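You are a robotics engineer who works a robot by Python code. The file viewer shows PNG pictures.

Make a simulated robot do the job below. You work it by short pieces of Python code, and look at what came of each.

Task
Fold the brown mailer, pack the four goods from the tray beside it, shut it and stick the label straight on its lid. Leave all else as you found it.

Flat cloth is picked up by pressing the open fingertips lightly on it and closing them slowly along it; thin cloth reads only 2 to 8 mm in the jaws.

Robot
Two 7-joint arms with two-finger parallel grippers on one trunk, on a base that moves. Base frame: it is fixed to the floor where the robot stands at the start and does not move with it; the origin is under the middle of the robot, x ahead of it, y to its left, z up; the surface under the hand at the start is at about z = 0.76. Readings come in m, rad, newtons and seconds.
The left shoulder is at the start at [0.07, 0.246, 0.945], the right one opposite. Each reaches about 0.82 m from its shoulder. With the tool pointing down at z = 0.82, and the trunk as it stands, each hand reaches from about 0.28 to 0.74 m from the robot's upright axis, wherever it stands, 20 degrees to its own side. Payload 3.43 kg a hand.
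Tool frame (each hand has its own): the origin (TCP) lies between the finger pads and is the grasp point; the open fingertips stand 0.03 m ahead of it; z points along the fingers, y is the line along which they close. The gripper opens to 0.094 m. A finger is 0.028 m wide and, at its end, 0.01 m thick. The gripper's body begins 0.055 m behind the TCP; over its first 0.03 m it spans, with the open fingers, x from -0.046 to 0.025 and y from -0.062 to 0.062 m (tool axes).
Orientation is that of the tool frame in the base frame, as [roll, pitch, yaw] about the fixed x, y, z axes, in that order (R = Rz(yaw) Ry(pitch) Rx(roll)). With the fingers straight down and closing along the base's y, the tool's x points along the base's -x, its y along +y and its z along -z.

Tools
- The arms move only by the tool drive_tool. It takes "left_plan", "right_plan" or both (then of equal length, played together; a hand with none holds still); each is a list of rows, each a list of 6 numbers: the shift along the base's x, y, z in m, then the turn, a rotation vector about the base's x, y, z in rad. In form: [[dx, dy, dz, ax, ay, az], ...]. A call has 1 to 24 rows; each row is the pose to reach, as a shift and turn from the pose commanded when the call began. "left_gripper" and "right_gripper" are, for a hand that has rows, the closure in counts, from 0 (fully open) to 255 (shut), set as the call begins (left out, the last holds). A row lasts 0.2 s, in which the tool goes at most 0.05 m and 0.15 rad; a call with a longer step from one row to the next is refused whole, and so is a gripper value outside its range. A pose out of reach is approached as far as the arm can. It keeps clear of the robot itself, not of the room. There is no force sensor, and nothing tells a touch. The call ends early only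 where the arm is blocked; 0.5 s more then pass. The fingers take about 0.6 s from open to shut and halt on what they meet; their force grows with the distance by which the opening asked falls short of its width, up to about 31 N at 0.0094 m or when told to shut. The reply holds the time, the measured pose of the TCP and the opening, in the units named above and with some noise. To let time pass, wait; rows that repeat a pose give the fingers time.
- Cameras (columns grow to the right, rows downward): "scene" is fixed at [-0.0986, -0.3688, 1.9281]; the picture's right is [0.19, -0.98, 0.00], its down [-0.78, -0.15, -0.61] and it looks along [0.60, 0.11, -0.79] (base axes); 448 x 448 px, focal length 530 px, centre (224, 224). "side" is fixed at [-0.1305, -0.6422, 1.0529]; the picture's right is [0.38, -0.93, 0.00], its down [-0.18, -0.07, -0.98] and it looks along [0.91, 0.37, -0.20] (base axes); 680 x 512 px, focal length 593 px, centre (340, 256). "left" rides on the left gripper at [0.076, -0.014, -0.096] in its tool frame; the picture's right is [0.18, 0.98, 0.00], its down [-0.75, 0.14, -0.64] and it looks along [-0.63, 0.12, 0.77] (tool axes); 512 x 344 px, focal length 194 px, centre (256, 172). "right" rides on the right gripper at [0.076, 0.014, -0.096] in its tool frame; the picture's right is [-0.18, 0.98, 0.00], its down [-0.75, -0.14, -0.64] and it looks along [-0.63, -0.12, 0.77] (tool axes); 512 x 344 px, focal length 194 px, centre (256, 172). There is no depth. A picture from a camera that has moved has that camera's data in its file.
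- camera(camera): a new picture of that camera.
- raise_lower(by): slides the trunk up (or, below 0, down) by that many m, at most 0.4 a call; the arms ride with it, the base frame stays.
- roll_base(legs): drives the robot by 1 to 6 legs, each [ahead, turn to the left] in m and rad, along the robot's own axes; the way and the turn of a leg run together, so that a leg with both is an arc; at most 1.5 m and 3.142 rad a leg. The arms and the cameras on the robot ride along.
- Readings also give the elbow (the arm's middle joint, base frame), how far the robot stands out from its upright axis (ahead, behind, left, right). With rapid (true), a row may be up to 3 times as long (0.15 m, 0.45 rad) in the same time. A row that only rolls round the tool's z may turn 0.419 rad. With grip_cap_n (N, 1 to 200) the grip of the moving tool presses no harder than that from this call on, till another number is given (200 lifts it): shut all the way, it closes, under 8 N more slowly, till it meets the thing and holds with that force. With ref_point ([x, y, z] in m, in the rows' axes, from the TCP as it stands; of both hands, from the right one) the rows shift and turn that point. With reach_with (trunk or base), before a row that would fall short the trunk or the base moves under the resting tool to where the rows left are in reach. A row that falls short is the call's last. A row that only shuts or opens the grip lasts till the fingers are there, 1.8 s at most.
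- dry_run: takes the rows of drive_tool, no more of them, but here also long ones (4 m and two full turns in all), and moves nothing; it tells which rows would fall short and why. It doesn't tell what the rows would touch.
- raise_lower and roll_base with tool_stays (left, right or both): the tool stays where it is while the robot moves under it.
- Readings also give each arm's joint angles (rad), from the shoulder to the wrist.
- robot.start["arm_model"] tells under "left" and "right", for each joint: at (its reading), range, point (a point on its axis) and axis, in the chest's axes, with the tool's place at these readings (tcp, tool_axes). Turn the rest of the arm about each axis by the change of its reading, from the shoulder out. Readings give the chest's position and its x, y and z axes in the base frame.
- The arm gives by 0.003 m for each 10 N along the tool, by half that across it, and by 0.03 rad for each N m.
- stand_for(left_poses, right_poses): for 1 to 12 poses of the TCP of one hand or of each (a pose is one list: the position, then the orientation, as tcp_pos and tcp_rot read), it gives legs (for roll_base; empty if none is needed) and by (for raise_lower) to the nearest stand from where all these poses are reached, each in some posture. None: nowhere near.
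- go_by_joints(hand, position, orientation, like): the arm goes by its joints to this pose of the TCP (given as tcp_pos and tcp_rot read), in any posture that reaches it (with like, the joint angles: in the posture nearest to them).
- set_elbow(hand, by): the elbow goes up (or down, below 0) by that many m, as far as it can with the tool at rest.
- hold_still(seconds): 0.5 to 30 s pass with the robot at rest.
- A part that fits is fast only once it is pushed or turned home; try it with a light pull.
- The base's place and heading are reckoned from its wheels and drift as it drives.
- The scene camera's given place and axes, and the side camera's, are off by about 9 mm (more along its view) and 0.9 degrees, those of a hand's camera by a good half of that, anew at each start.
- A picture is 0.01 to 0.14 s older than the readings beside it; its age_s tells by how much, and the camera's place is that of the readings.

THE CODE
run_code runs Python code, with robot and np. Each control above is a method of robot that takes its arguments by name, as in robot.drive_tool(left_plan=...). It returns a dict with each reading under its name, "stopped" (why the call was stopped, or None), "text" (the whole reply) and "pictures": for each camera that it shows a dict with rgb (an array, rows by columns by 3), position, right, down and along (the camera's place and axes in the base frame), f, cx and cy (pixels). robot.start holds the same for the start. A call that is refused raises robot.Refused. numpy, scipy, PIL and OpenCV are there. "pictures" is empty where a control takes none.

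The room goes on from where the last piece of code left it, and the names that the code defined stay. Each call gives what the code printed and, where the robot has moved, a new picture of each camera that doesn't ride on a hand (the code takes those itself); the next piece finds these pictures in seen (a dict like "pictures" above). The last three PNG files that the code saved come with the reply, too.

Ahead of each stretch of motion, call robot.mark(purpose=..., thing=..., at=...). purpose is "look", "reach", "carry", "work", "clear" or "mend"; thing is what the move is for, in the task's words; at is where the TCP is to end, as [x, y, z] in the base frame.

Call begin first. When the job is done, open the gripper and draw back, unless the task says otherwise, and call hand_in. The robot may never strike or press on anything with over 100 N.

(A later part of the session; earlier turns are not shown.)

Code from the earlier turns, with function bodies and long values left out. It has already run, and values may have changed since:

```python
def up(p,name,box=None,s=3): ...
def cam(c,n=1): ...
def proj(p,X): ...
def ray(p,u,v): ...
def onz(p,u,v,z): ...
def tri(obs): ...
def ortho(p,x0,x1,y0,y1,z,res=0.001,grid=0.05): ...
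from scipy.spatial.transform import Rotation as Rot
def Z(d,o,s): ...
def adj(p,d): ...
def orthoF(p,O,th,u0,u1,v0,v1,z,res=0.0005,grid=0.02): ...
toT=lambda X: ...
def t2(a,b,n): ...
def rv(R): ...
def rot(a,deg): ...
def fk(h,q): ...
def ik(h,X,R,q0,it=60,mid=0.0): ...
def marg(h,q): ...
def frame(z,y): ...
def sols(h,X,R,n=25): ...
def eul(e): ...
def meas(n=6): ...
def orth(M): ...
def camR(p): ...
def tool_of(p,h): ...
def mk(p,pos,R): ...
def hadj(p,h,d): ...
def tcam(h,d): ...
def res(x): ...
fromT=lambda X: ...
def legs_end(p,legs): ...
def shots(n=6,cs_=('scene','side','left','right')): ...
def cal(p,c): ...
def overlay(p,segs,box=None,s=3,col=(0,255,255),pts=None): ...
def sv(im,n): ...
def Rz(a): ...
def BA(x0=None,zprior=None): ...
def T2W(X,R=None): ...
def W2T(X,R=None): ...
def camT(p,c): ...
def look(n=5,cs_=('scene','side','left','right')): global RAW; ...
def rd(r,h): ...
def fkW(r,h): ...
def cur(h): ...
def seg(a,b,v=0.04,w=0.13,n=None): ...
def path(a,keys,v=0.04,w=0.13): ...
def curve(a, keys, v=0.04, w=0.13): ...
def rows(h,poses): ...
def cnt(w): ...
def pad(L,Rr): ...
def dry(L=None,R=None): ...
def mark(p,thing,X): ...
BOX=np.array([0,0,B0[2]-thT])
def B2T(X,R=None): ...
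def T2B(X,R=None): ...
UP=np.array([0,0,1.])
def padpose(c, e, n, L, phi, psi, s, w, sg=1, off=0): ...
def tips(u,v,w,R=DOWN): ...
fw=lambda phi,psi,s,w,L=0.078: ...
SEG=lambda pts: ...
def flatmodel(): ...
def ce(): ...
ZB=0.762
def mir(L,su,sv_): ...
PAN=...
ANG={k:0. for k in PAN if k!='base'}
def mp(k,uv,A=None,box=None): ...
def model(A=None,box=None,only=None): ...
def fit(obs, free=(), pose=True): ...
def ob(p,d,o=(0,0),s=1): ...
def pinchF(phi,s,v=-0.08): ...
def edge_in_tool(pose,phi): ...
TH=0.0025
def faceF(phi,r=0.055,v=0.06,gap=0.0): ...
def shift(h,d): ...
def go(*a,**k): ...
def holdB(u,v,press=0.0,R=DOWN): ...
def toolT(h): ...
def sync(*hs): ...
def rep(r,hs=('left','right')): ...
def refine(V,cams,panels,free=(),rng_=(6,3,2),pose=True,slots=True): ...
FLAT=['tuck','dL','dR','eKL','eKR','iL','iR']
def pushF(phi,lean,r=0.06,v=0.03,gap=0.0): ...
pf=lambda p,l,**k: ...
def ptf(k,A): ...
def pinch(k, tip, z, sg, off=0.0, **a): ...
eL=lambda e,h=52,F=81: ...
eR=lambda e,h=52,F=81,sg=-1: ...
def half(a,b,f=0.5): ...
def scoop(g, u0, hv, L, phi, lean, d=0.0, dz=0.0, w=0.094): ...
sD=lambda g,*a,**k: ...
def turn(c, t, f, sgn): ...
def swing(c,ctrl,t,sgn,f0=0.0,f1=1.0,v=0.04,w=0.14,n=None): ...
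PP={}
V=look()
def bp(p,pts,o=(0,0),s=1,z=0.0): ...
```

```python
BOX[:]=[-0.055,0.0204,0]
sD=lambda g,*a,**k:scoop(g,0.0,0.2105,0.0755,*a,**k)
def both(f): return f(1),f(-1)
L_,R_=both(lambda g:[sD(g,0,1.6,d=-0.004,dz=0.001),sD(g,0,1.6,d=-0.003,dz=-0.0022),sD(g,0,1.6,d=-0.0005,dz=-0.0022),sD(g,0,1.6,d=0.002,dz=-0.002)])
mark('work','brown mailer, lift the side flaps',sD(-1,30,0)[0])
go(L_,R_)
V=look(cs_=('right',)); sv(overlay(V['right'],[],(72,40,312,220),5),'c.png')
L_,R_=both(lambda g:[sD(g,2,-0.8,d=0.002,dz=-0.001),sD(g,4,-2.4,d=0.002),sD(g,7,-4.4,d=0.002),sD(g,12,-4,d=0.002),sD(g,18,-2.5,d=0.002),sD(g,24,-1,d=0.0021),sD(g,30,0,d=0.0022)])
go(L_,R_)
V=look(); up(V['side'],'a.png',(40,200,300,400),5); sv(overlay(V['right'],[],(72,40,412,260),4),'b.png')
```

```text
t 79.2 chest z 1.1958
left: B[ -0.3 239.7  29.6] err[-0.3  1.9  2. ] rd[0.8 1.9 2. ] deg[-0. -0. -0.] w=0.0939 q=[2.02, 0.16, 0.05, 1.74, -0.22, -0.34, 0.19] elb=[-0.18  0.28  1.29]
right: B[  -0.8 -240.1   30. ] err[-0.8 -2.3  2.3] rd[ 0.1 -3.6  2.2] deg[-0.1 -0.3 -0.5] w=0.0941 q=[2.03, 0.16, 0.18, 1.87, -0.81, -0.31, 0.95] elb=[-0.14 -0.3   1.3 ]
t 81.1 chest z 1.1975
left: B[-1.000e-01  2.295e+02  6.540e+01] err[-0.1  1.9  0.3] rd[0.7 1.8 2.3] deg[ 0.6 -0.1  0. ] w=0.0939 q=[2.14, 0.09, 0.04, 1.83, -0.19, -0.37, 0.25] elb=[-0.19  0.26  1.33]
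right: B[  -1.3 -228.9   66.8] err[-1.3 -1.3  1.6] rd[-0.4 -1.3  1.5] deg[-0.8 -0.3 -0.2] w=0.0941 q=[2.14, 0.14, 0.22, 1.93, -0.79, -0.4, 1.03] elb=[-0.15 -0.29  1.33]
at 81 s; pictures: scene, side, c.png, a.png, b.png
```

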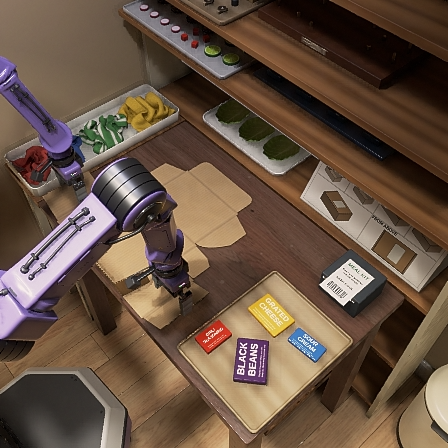

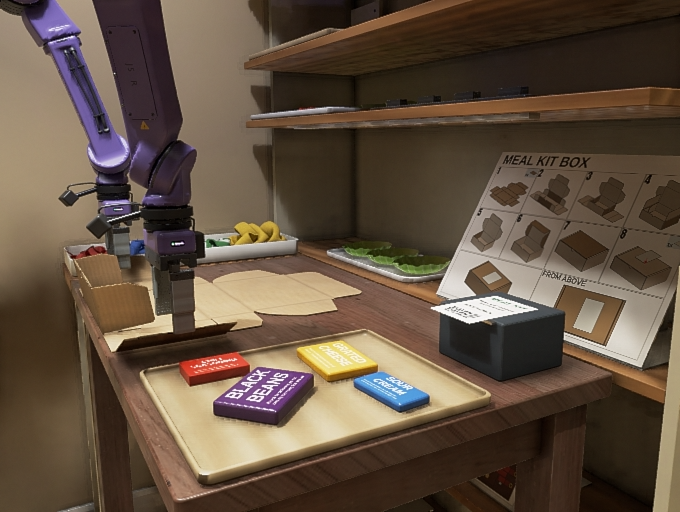

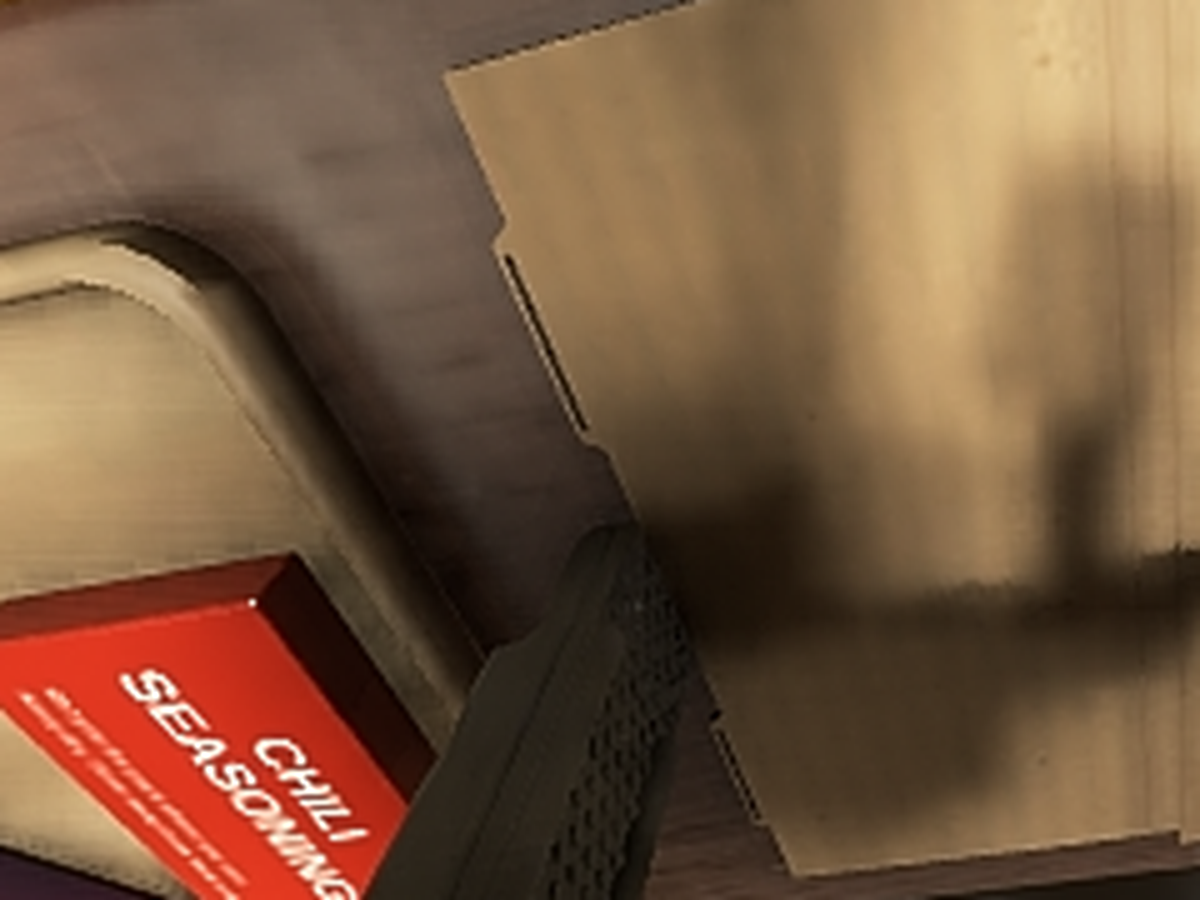

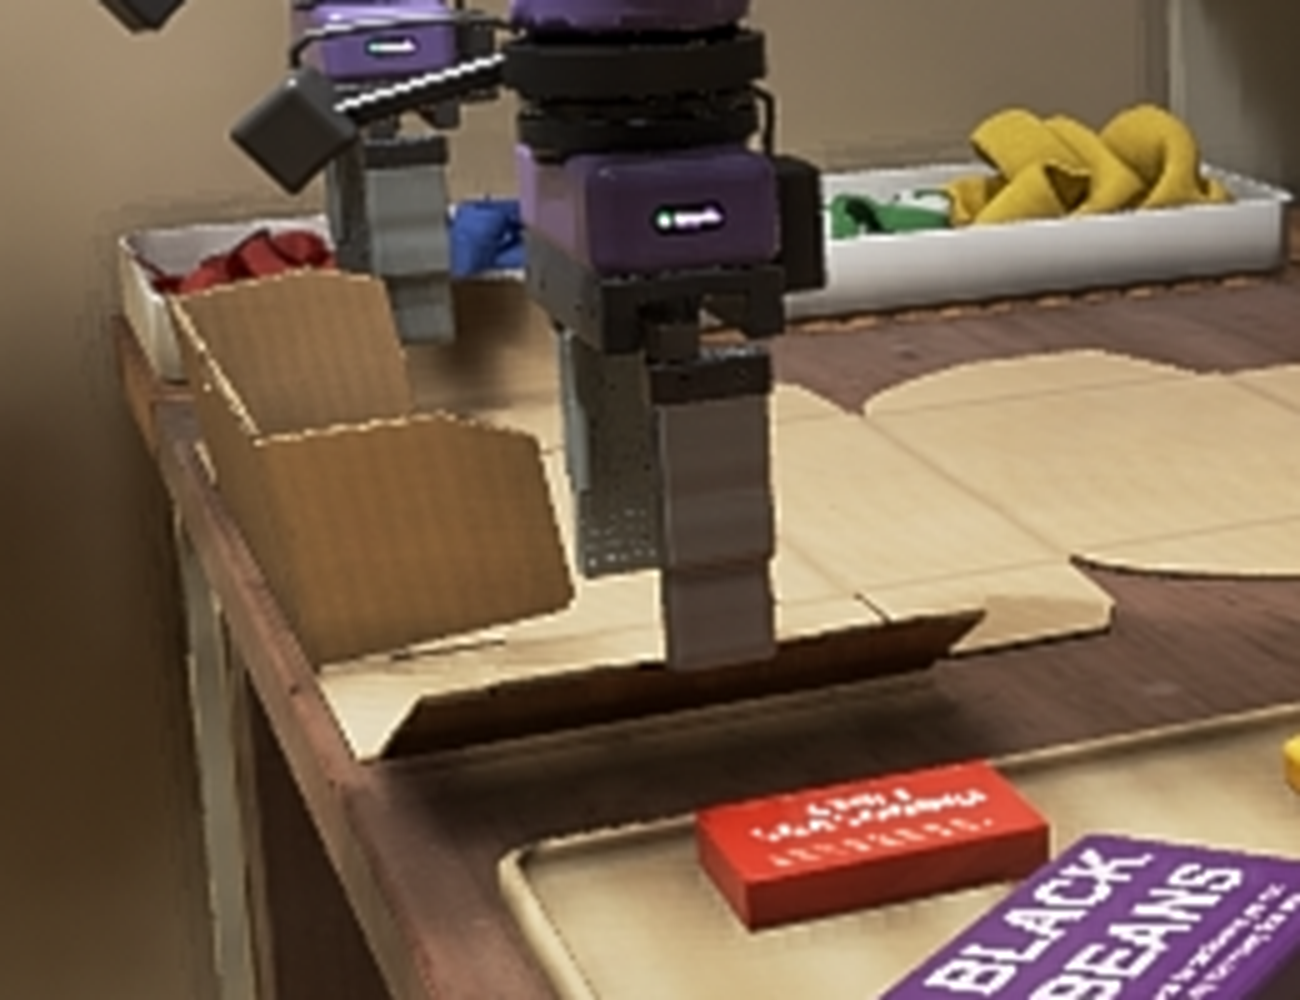

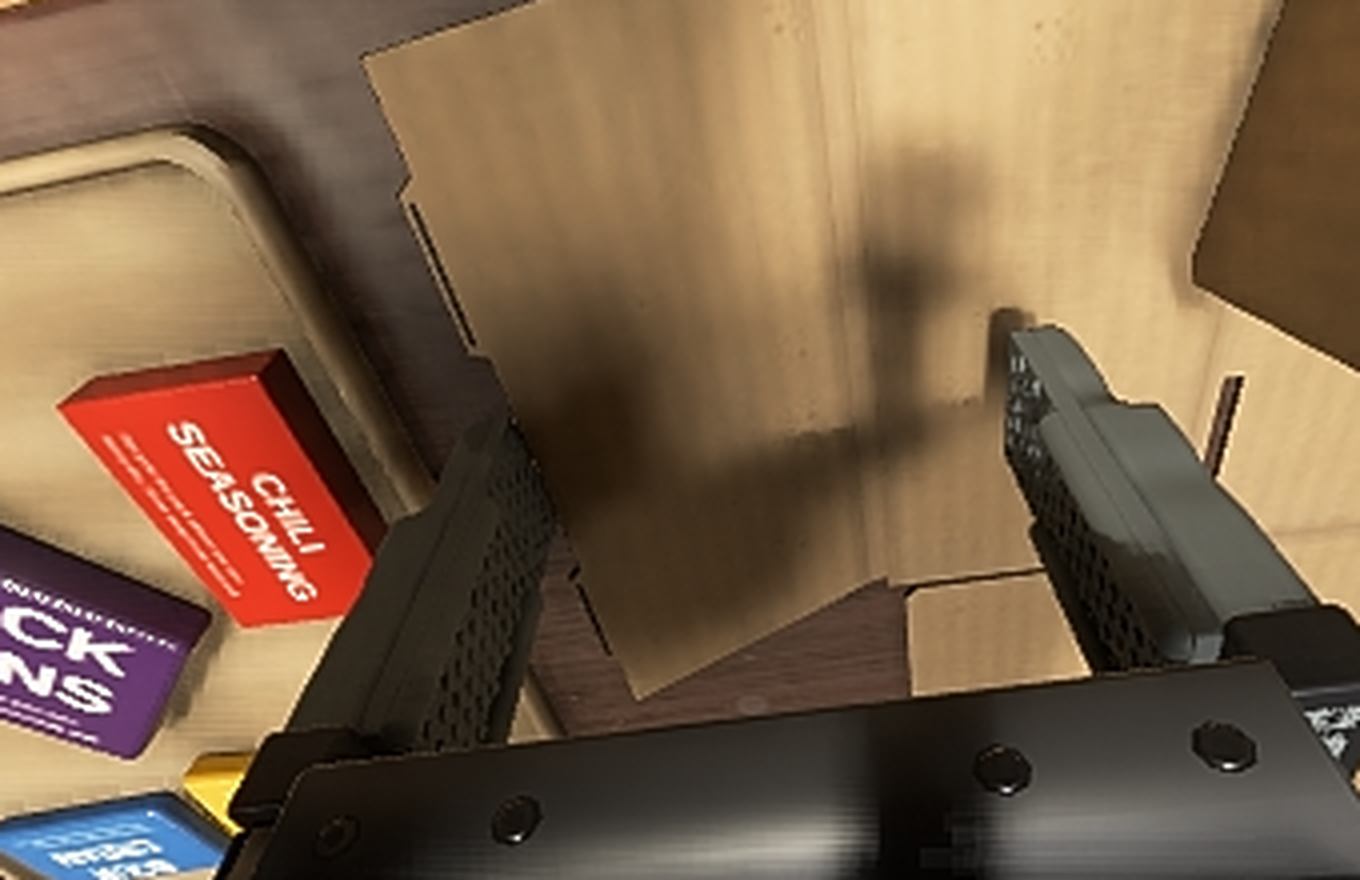

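```python
L_,R_=both(lambda g:[sD(g,p,0,d=np.interp(p,[30,50,75],[0.0022,0.0028,0.005])) for p in (36,42,48,54,61,68,75)])
mark('work','brown mailer, lift the side flaps',R_[-1][0])
go(L_,R_)
V=look(); up(V['side'],'a.png',(40,200,300,400),5); sv(overlay(V['right'],[],(72,40,412,260),4),'b.png'); sv(overlay(V['left'],[],(100,40,440,260),4),'c.png')
```

```text
t 82.9 chest z 1.1974
left: B[ -0.9 182.8  98. ] err[-0.9 -0.2  0.7] rd[-0.6 -1.5  0.7] deg[-0.  -0.2 -0. ] w=0.0938 q=[2.24, -0.0, 0.11, 1.89, -0.12, -0.42, 0.33] elb=[-0.2   0.23  1.35]
right: B[  -0.8 -182.1   98.5] err[-0.8  0.8  1.2] rd[-1.1  1.9  1.8] deg[ 0.1 -0.2 -0.2] w=0.0941 q=[2.22, 0.09, 0.31, 1.94, -0.69, -0.49, 1.08] elb=[-0.16 -0.28  1.35]
at 83 s; pictures: scene, side, a.png, b.png, c.png
```

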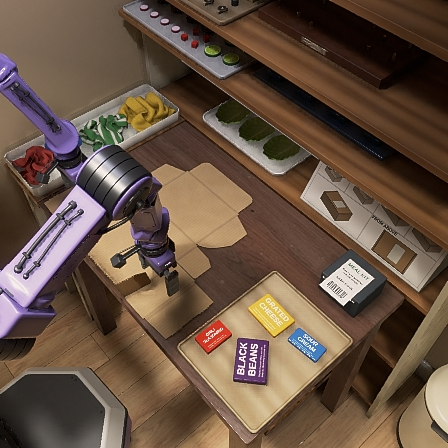

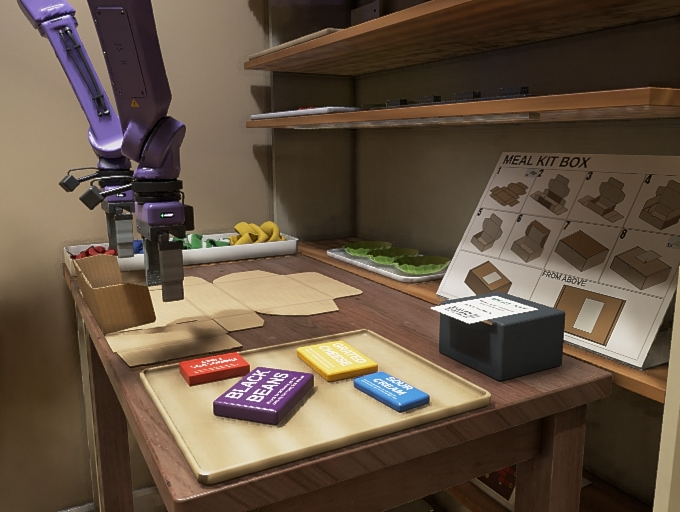

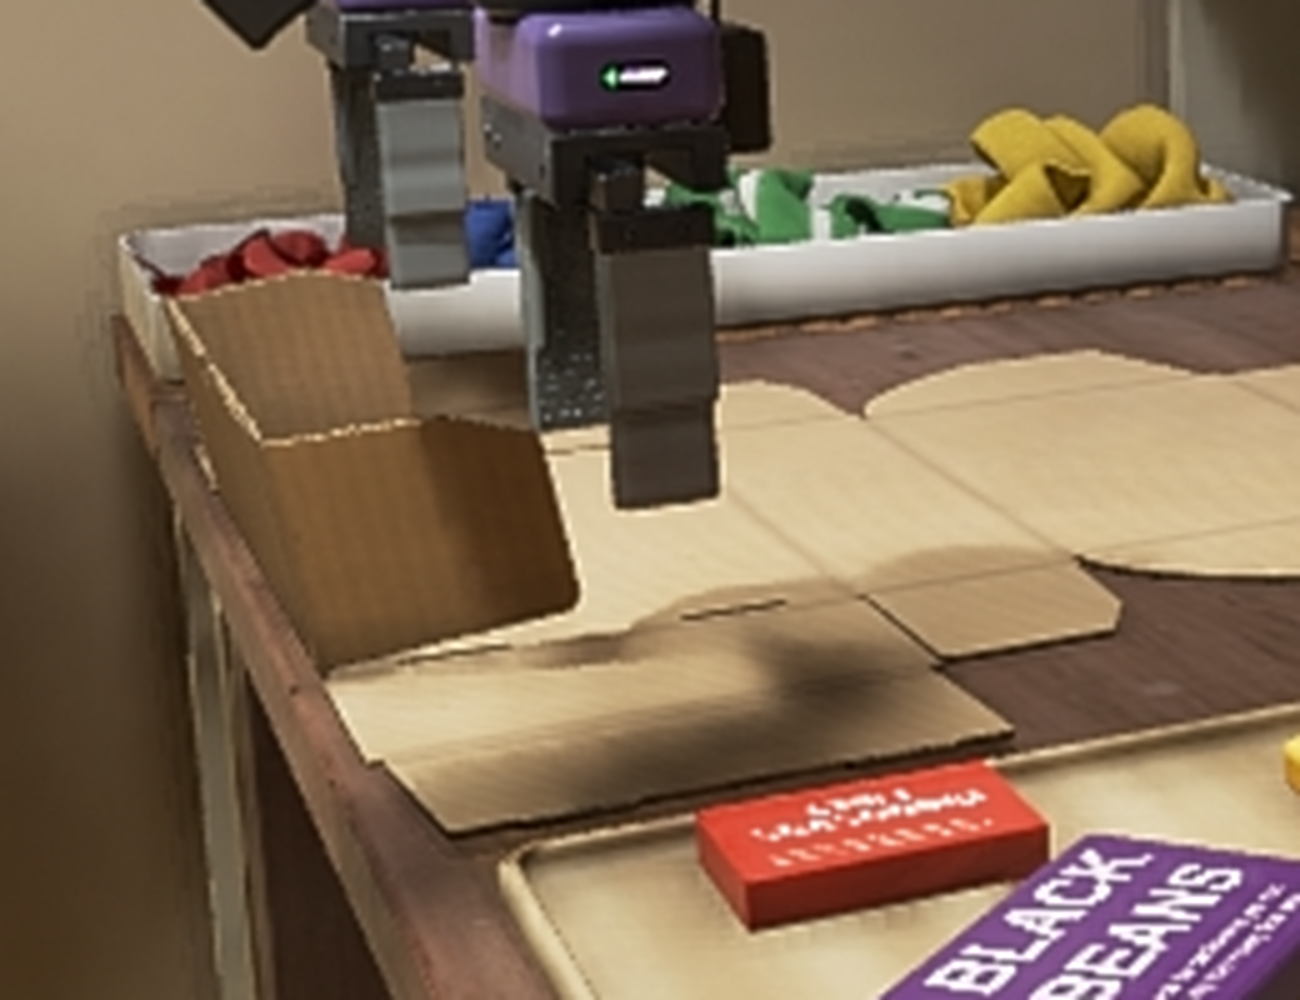

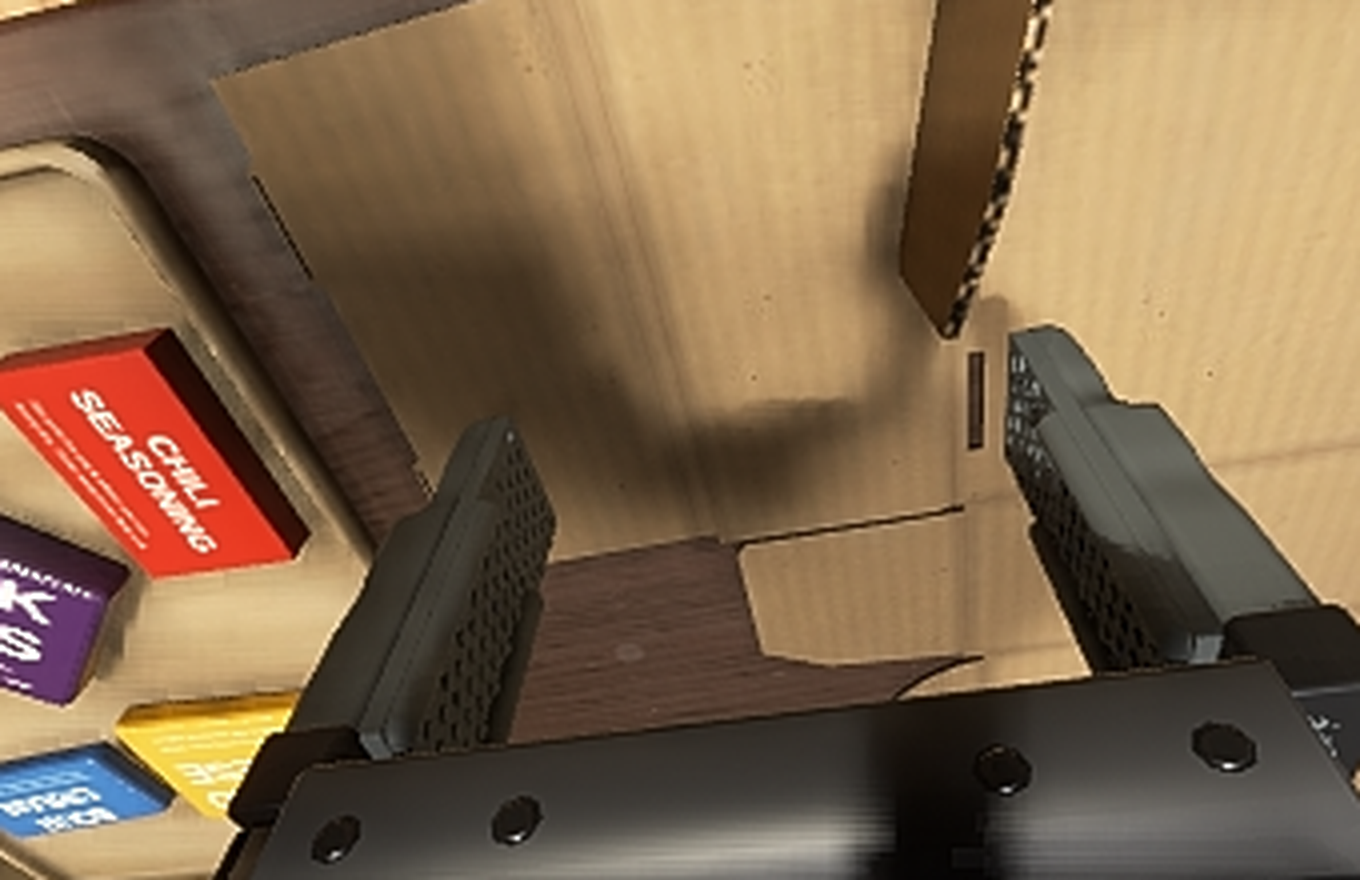

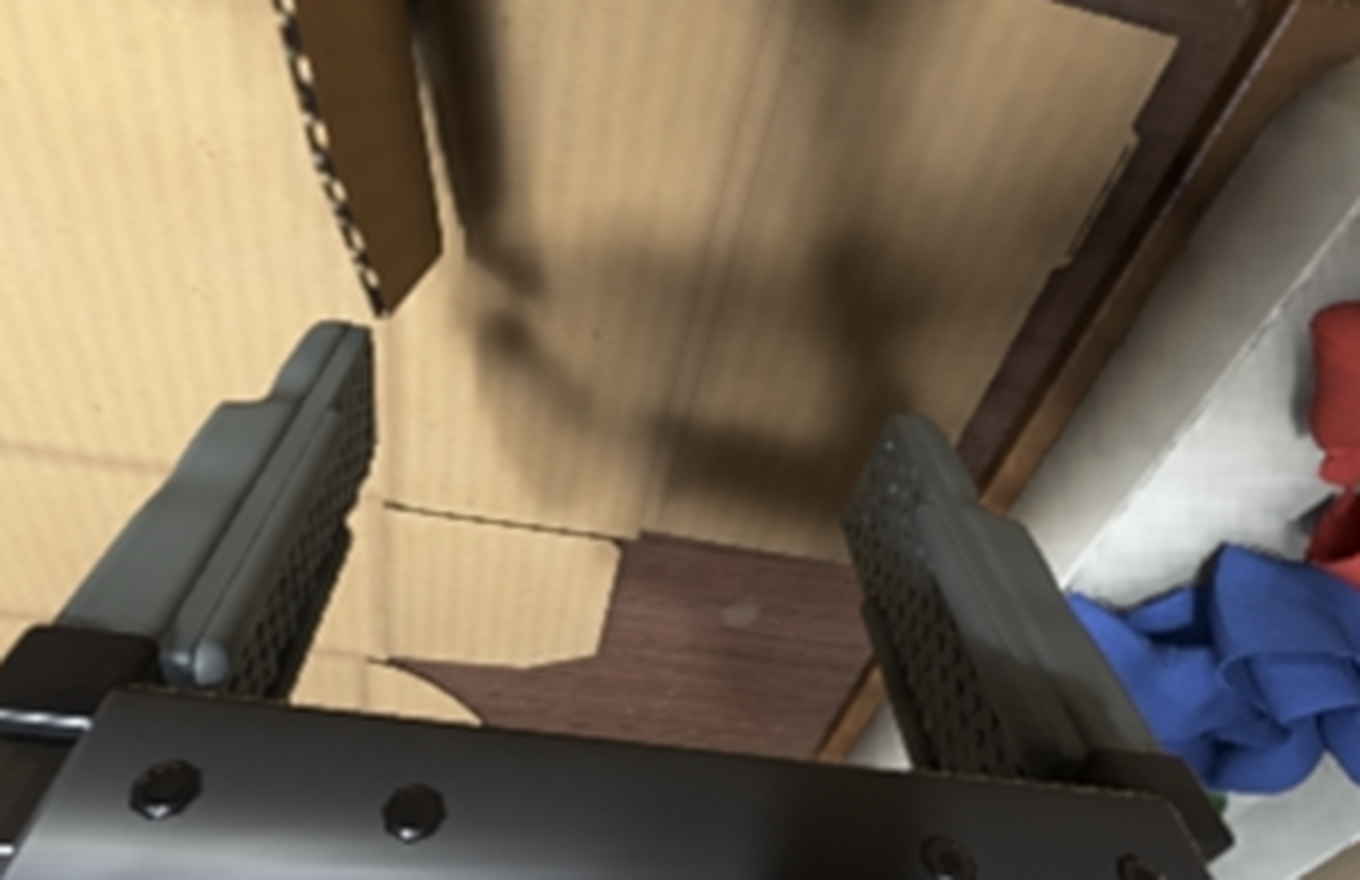

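```python
for n,g in(('L',1),('R',-1)):
    PAN['o'+n]=('base',(0,124.5*g),(0,g),mir([(-80,124.5),(-80,204.4),(80,204.4),(80,124.5)],1,g))
    PAN['b'+n]=('o'+n,(0,204.4*g),(0,g),mir([(-77,204.4),(-77,210.5),(77,210.5),(77,204.4)],1,g))
    PAN['i'+n]=('b'+n,(0,210.5*g),(0,g),mir([(-77,210.5),(-74.6,286),(-58.3,286),(-56,288.6),(-29,288.6),(-26.7,286),(26.7,286),(29,288.6),(56,288.6),(58.3,286),(74.6,286),(77,210.5)],1,g))
ANG.update(iL=10,iR=10)
fit(ob(V['right'],{('iR',(-74.6,-286)):(215,80),'s4':(977,448),'s3':(977,352),('base',(83,-122.8)):(963,508)},(72,40),4)+ob(V['left'],{('iL',(-74.6,286)):(1179,39),('base',(83,122.8)):(385,504)},(100,40),4)+ob(V['side'],{('iR',(-74.6,-286)):(450,830),('iR',(74.6,-286)):(1012,730),'s3':(682,618),'s4':(786,602)},(40,200),5),free=['iL','iR'])
sv(overlay(V['side'],model(),(40,200,300,400),5),'a.png'); sv(overlay(V['right'],model(),(72,0,412,260),4),'b.png'); sv(overlay(V['left'],model(),(100,0,440,260),4),'c.png')
```

```text
BOX [-0.0542  0.0159] 0.29 {'iL': np.float64(6.7), 'iR': np.float64(3.1)} res [-1.5, -0.6, 0.6, 0.0, 0.9, 0.2, 0.7, 0.4, 0.0, -0.1, -1.7, 0.3, 0.7, 0.3, -0.1, 0.1, 0.7, -0.8, 0.0, -0.7]
at 83 s; pictures: a.png, b.png, c.png
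```

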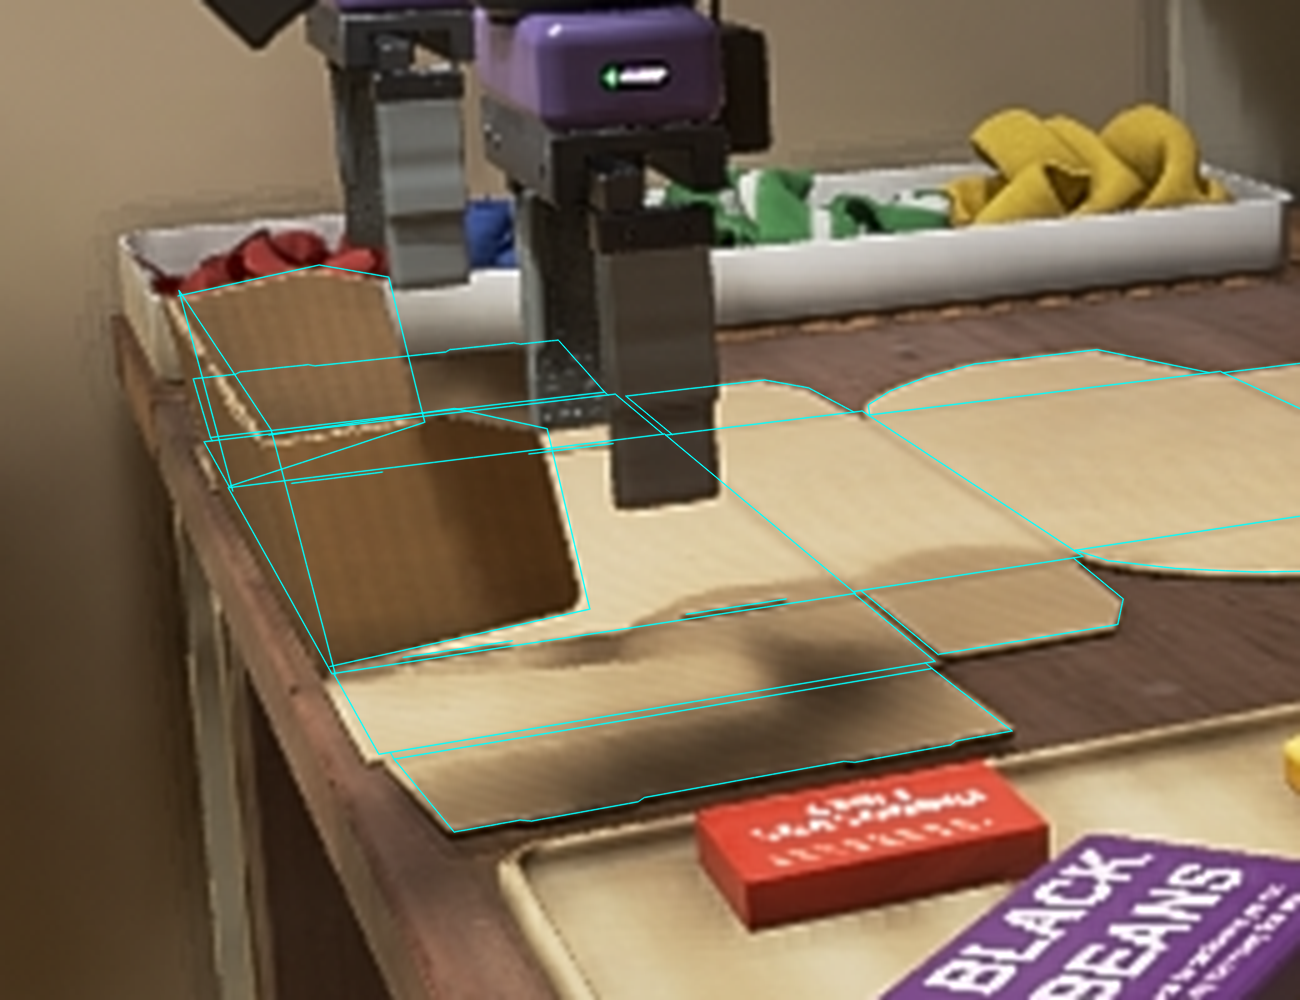

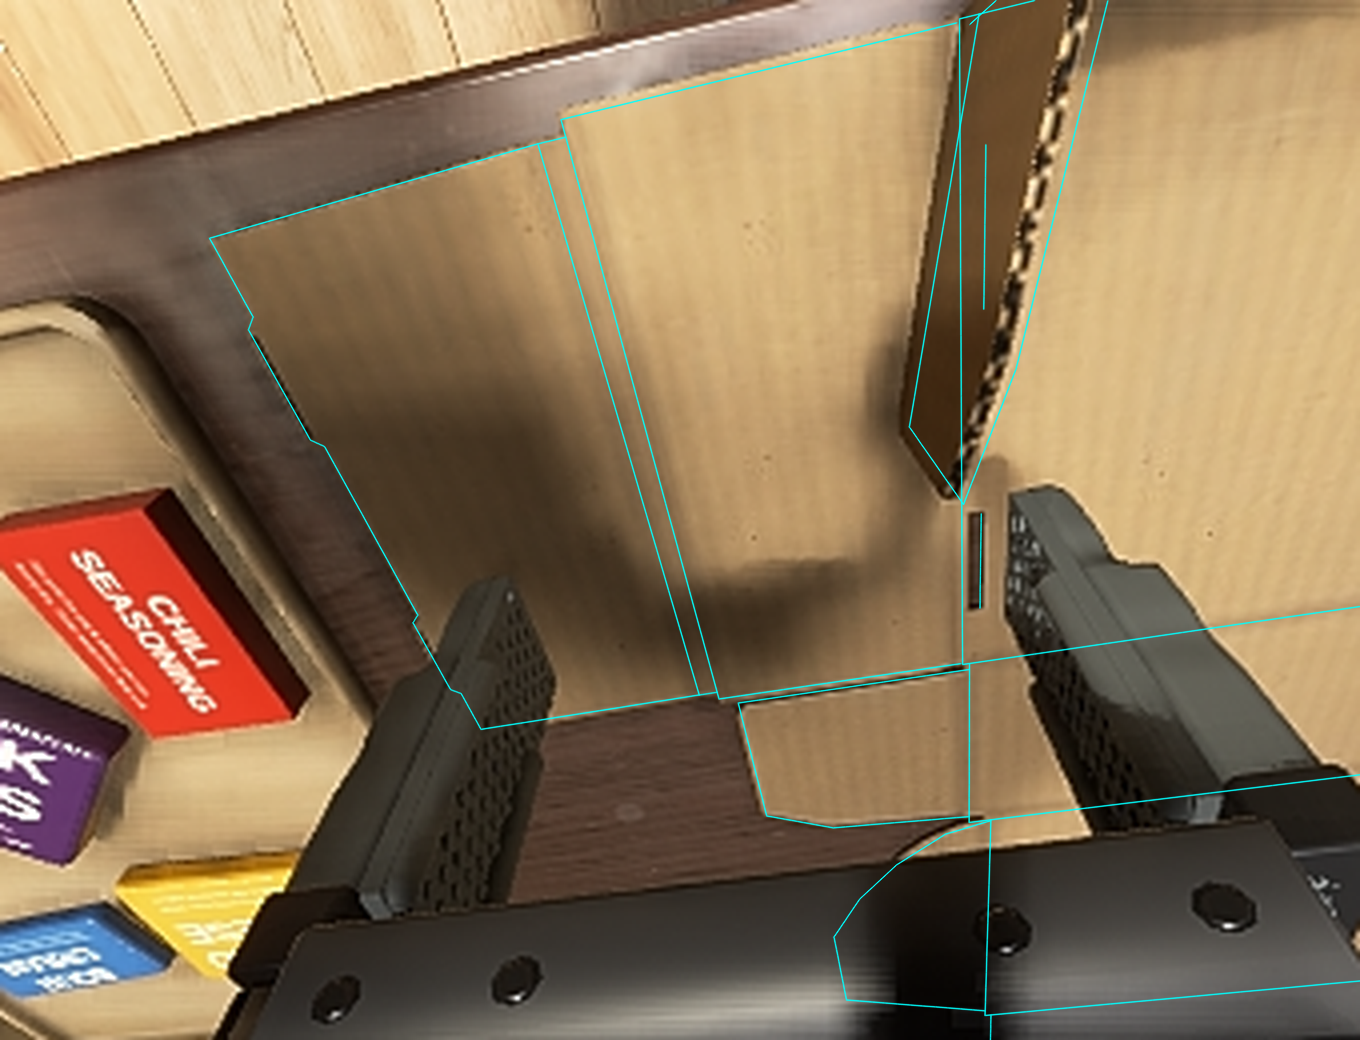

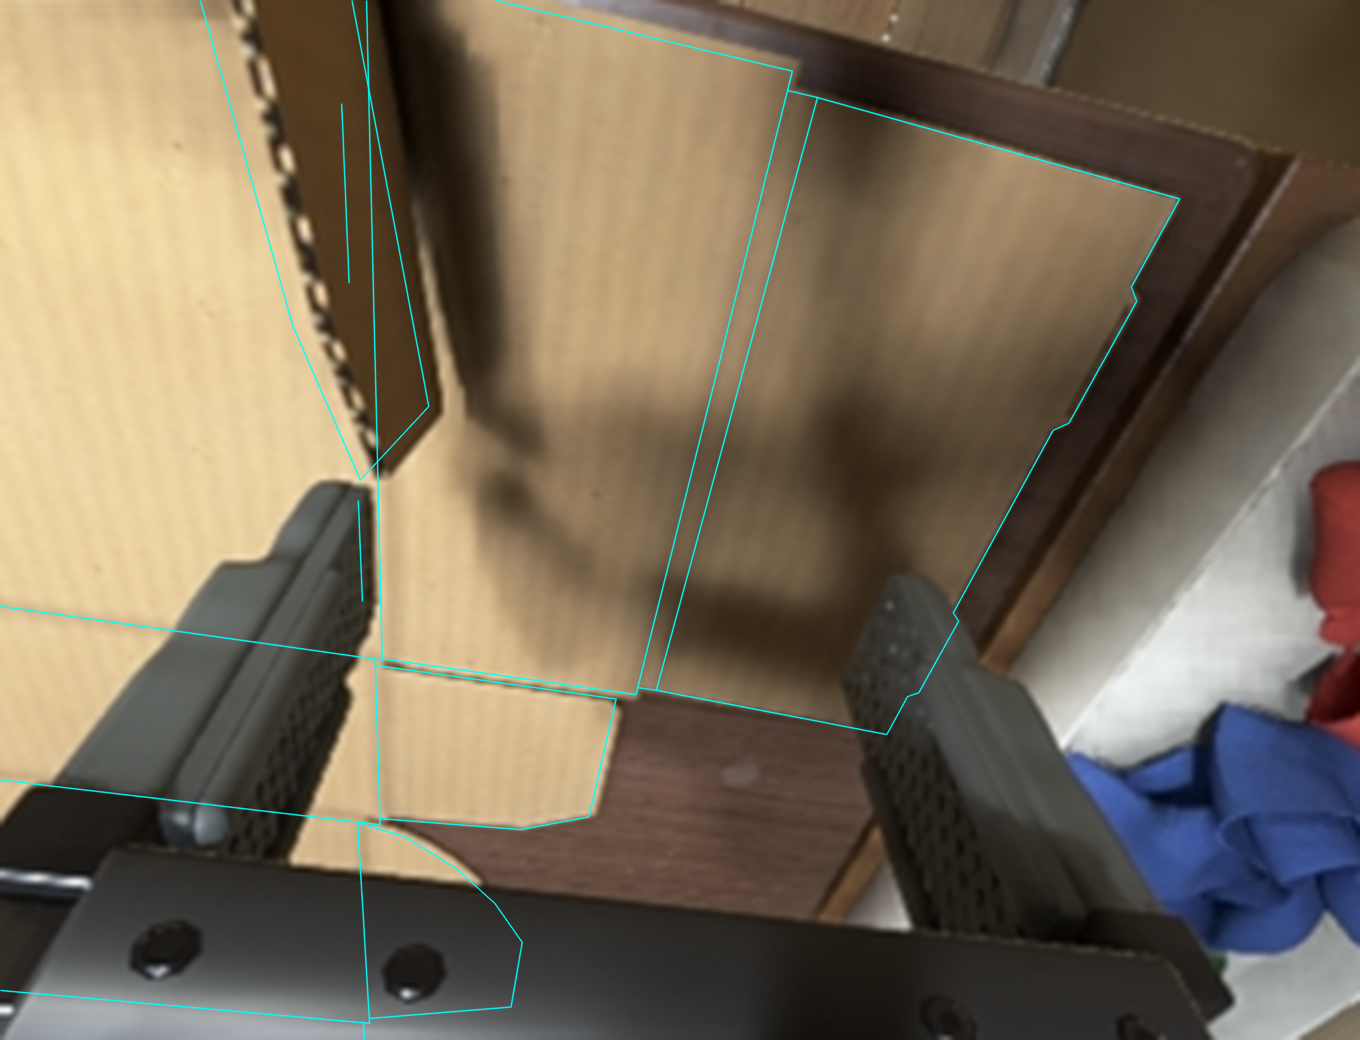

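```python
def scoop(g,u0,hv,L,phi,lean,d=0.0,dz=0.0,w=0.094,s=0.0):
    X,R=padpose([u0,g*hv,-TH/2],[0,g,0],UP,L-d,phi,90-lean,s-0.0008,w,sg=-g,off=TH/2)
    return X+[0,0,dz],R
sD=lambda g,*a,**k:scoop(g,0.004,0.2105,0.0755,*a,w=0.05,**k)
PP={}
for h,g in(('left',1),('right',-1)):
    c=cur(h); t=sD(g,0,9,d=-0.005,dz=0.0012)
    PP[h]=curve(c,[(t[0]+[0,0,0.065],t[1]),(t[0]+[0,0,0.04],t[1]),t],v=0.025)
    print(h,[(T2B(p[0])*1000).round().tolist() for p in PP[h]])
mark('mend','brown mailer, side flaps',PP['right'][-1][0])
go(PP['left'],PP['right'],lw=0.05,rw=0.05)
V=look()
sv(overlay(V['left'],model(),(200,20,440,200),6),'a.png'); sv(overlay(V['right'],model(),(72,20,312,200),6),'b.png')
```

```text
left [[1.0, 209.0, 97.0], [2.0, 230.0, 95.0], [3.0, 250.0, 88.0], [4.0, 265.0, 74.0], [4.0, 271.0, 54.0], [4.0, 271.0, 33.0]]
right [[-0.0, -201.0, 97.0], [1.0, -223.0, 95.0], [2.0, -245.0, 89.0], [4.0, -263.0, 76.0], [4.0, -270.0, 56.0], [4.0, -271.0, 33.0]]
t 84.7 chest z 1.1939
left: B[  4.9 268.6  33.7] err[ 0.9 -2.5  0.7] rd[ 2.3 -2.5  0.6] deg[-0.2 -0.1 -0.2] w=0.0503 q=[2.02, 0.4, 0.1, 1.7, -0.21, -0.43, 0.03] elb=[-0.2   0.34  1.28]
right: B[   4.7 -272.2   33.2] err[ 0.7 -1.1  0.1] rd[ 0.9 -1.7 -1.1] deg[ 0.1  0.  -0.4] w=0.0499 q=[2.03, 0.48, 0.22, 1.86, -0.84, -0.37, 0.73] elb=[-0.16 -0.39  1.28]
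at 85 s; pictures: scene, side, a.png, b.png
```

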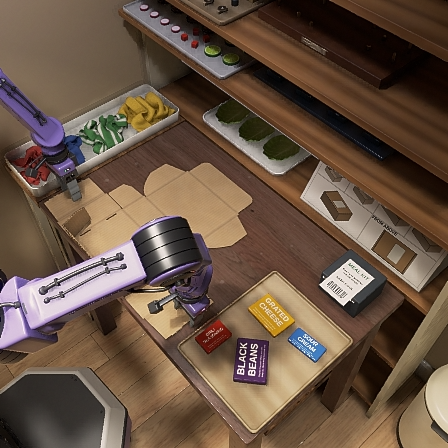

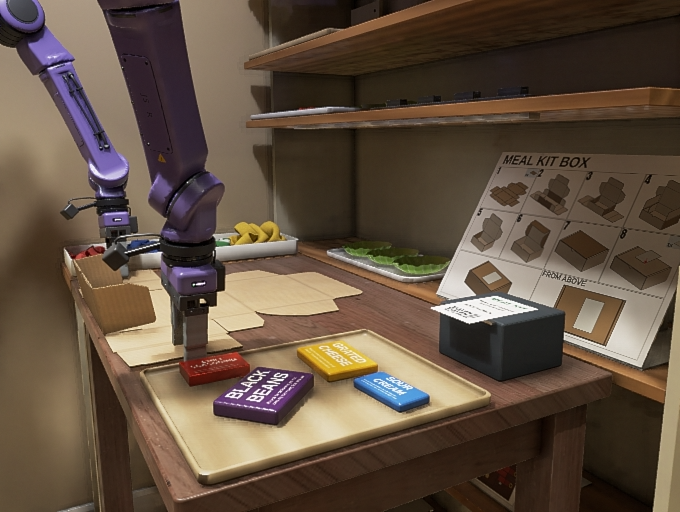

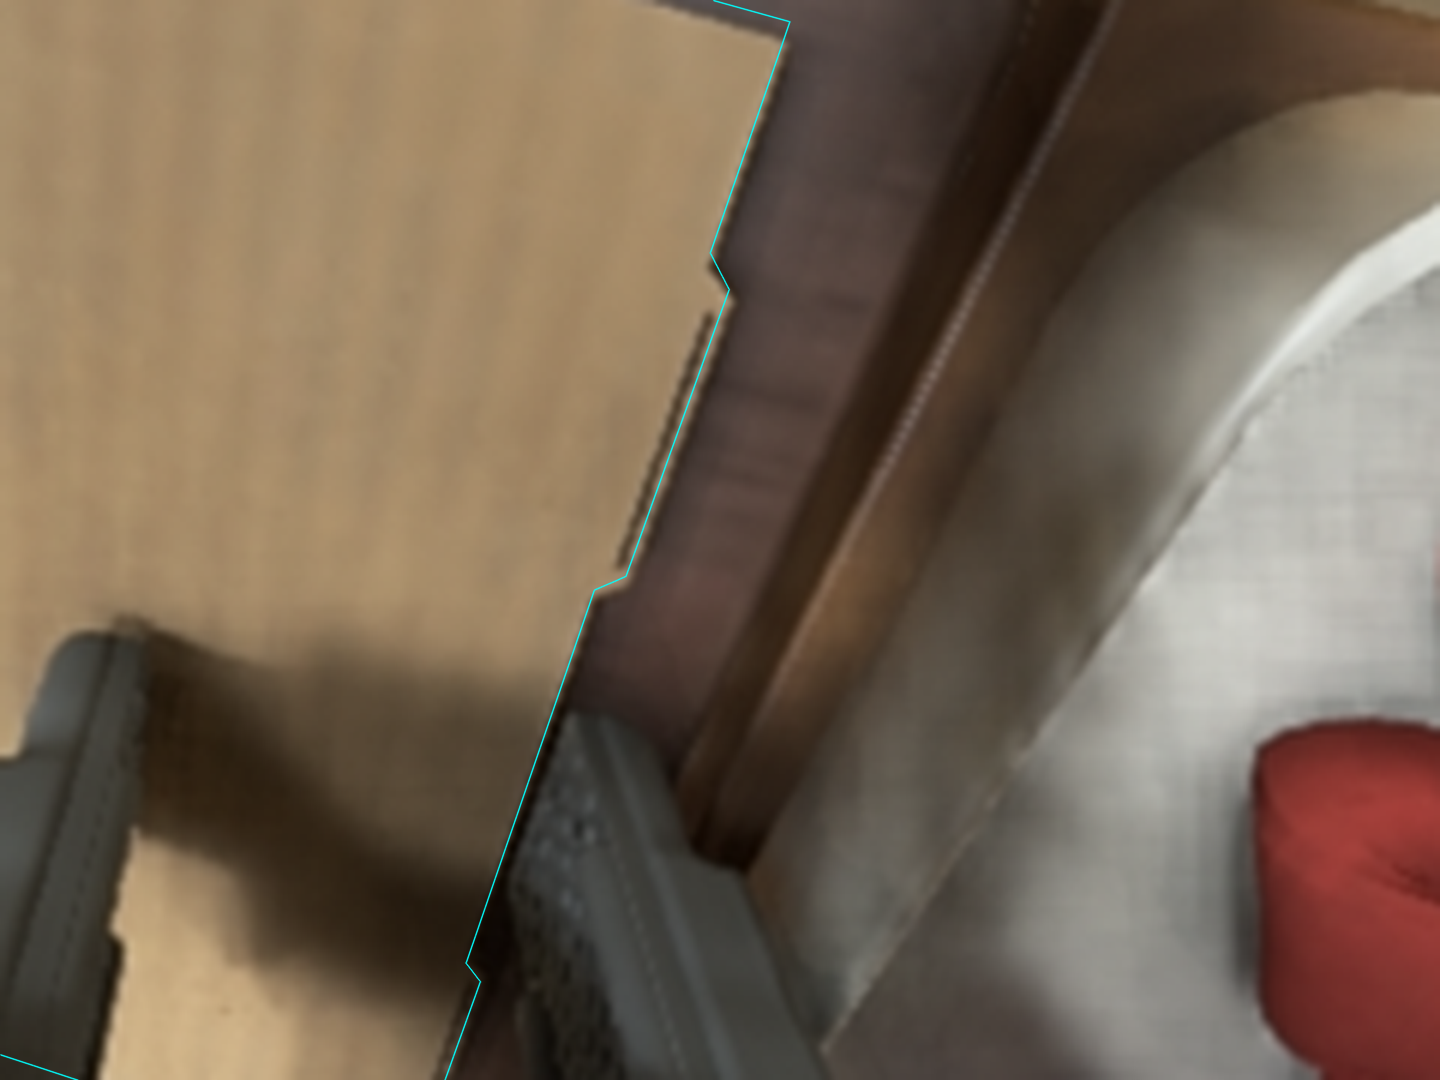

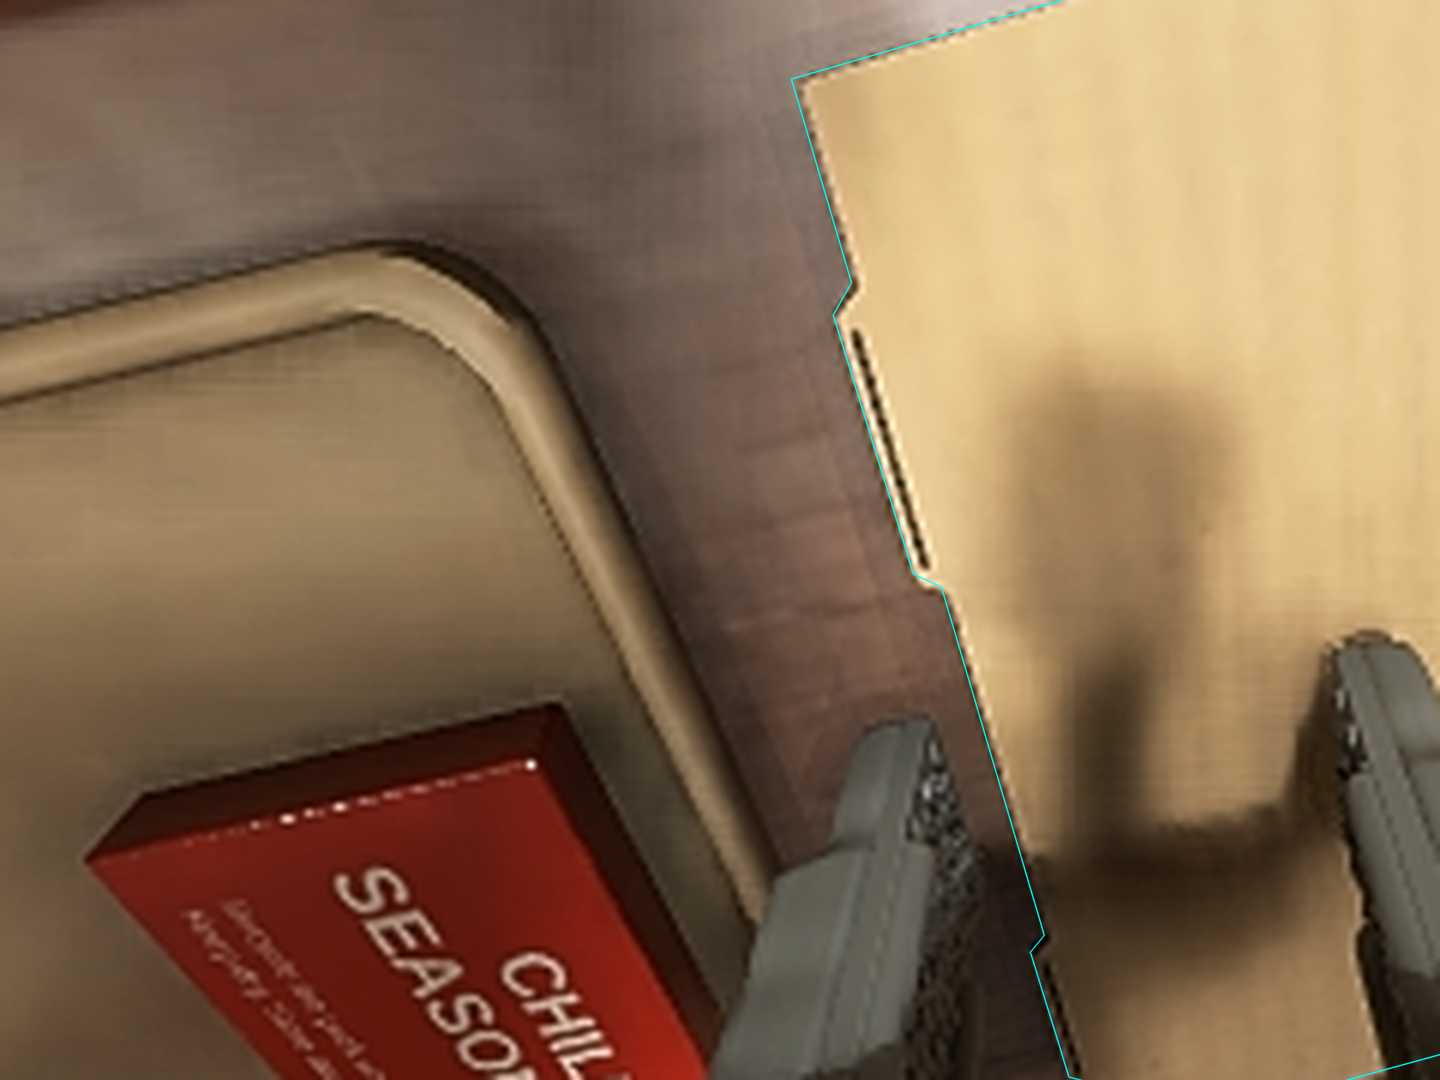

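```python
BOX[1]+=0.0004
def sc2(g):
    p0,s0=(6.5,0.0075) if g>0 else (3,0.0033)
    out=[sD(g,p0,9,d=-0.001,s=s0,dz=-0.0003),sD(g,p0,9,d=0.0016,s=s0,dz=-0.0003)]
    for p in (9,14,20,27,34,41,48,55,62,69,77,85):
        out.append(sD(g,p,np.interp(p,[0,40,85],[9,12,12]),d=np.interp(p,[0,50,70],[0.0016,0.0016,0.0]),s=s0+np.interp(p,[0,48,85],[0,0,0.009])))
    return out
L_,R_=both(sc2); print((T2B(L_[0][0])*1000).round(1),(T2B(R_[0][0])*1000).round(1))
mark('work','brown mailer, lift the side flaps',R_[-1][0])
go(L_,R_)
V=look(); ANG.update(iL=85,iR=85)
sv(overlay(V['side'],model(),(40,200,300,400),5),'a.png'); sv(overlay(V['right'],model(),(72,0,412,260),4),'b.png'); sv(overlay(V['left'],model(),(100,0,440,260),4),'c.png')
```

```text
[  4.  265.6  32.8] [   4.  -266.6   32.3]
t 88.1 chest z 1.1964
left: B[  3.5 197.4  93. ] err[-0.5  0.6  0. ] rd[ 0.9 -0.3  0.5] deg[ 0.3 -0.2 -0.1] w=0.0507 q=[2.19, 0.3, 0.17, 1.85, -0.18, -0.45, 0.18] elb=[-0.2   0.31  1.33]
right: B[   4.5 -196.7   99.1] err[0.5 1.  1.9] rd[-0.4  1.6  1.2] deg[-0.4  0.1 -0.2] w=0.05 q=[2.17, 0.39, 0.33, 1.96, -0.73, -0.44, 0.86] elb=[-0.17 -0.36  1.33]
at 88 s; pictures: scene, side, a.png, b.png, c.png
```

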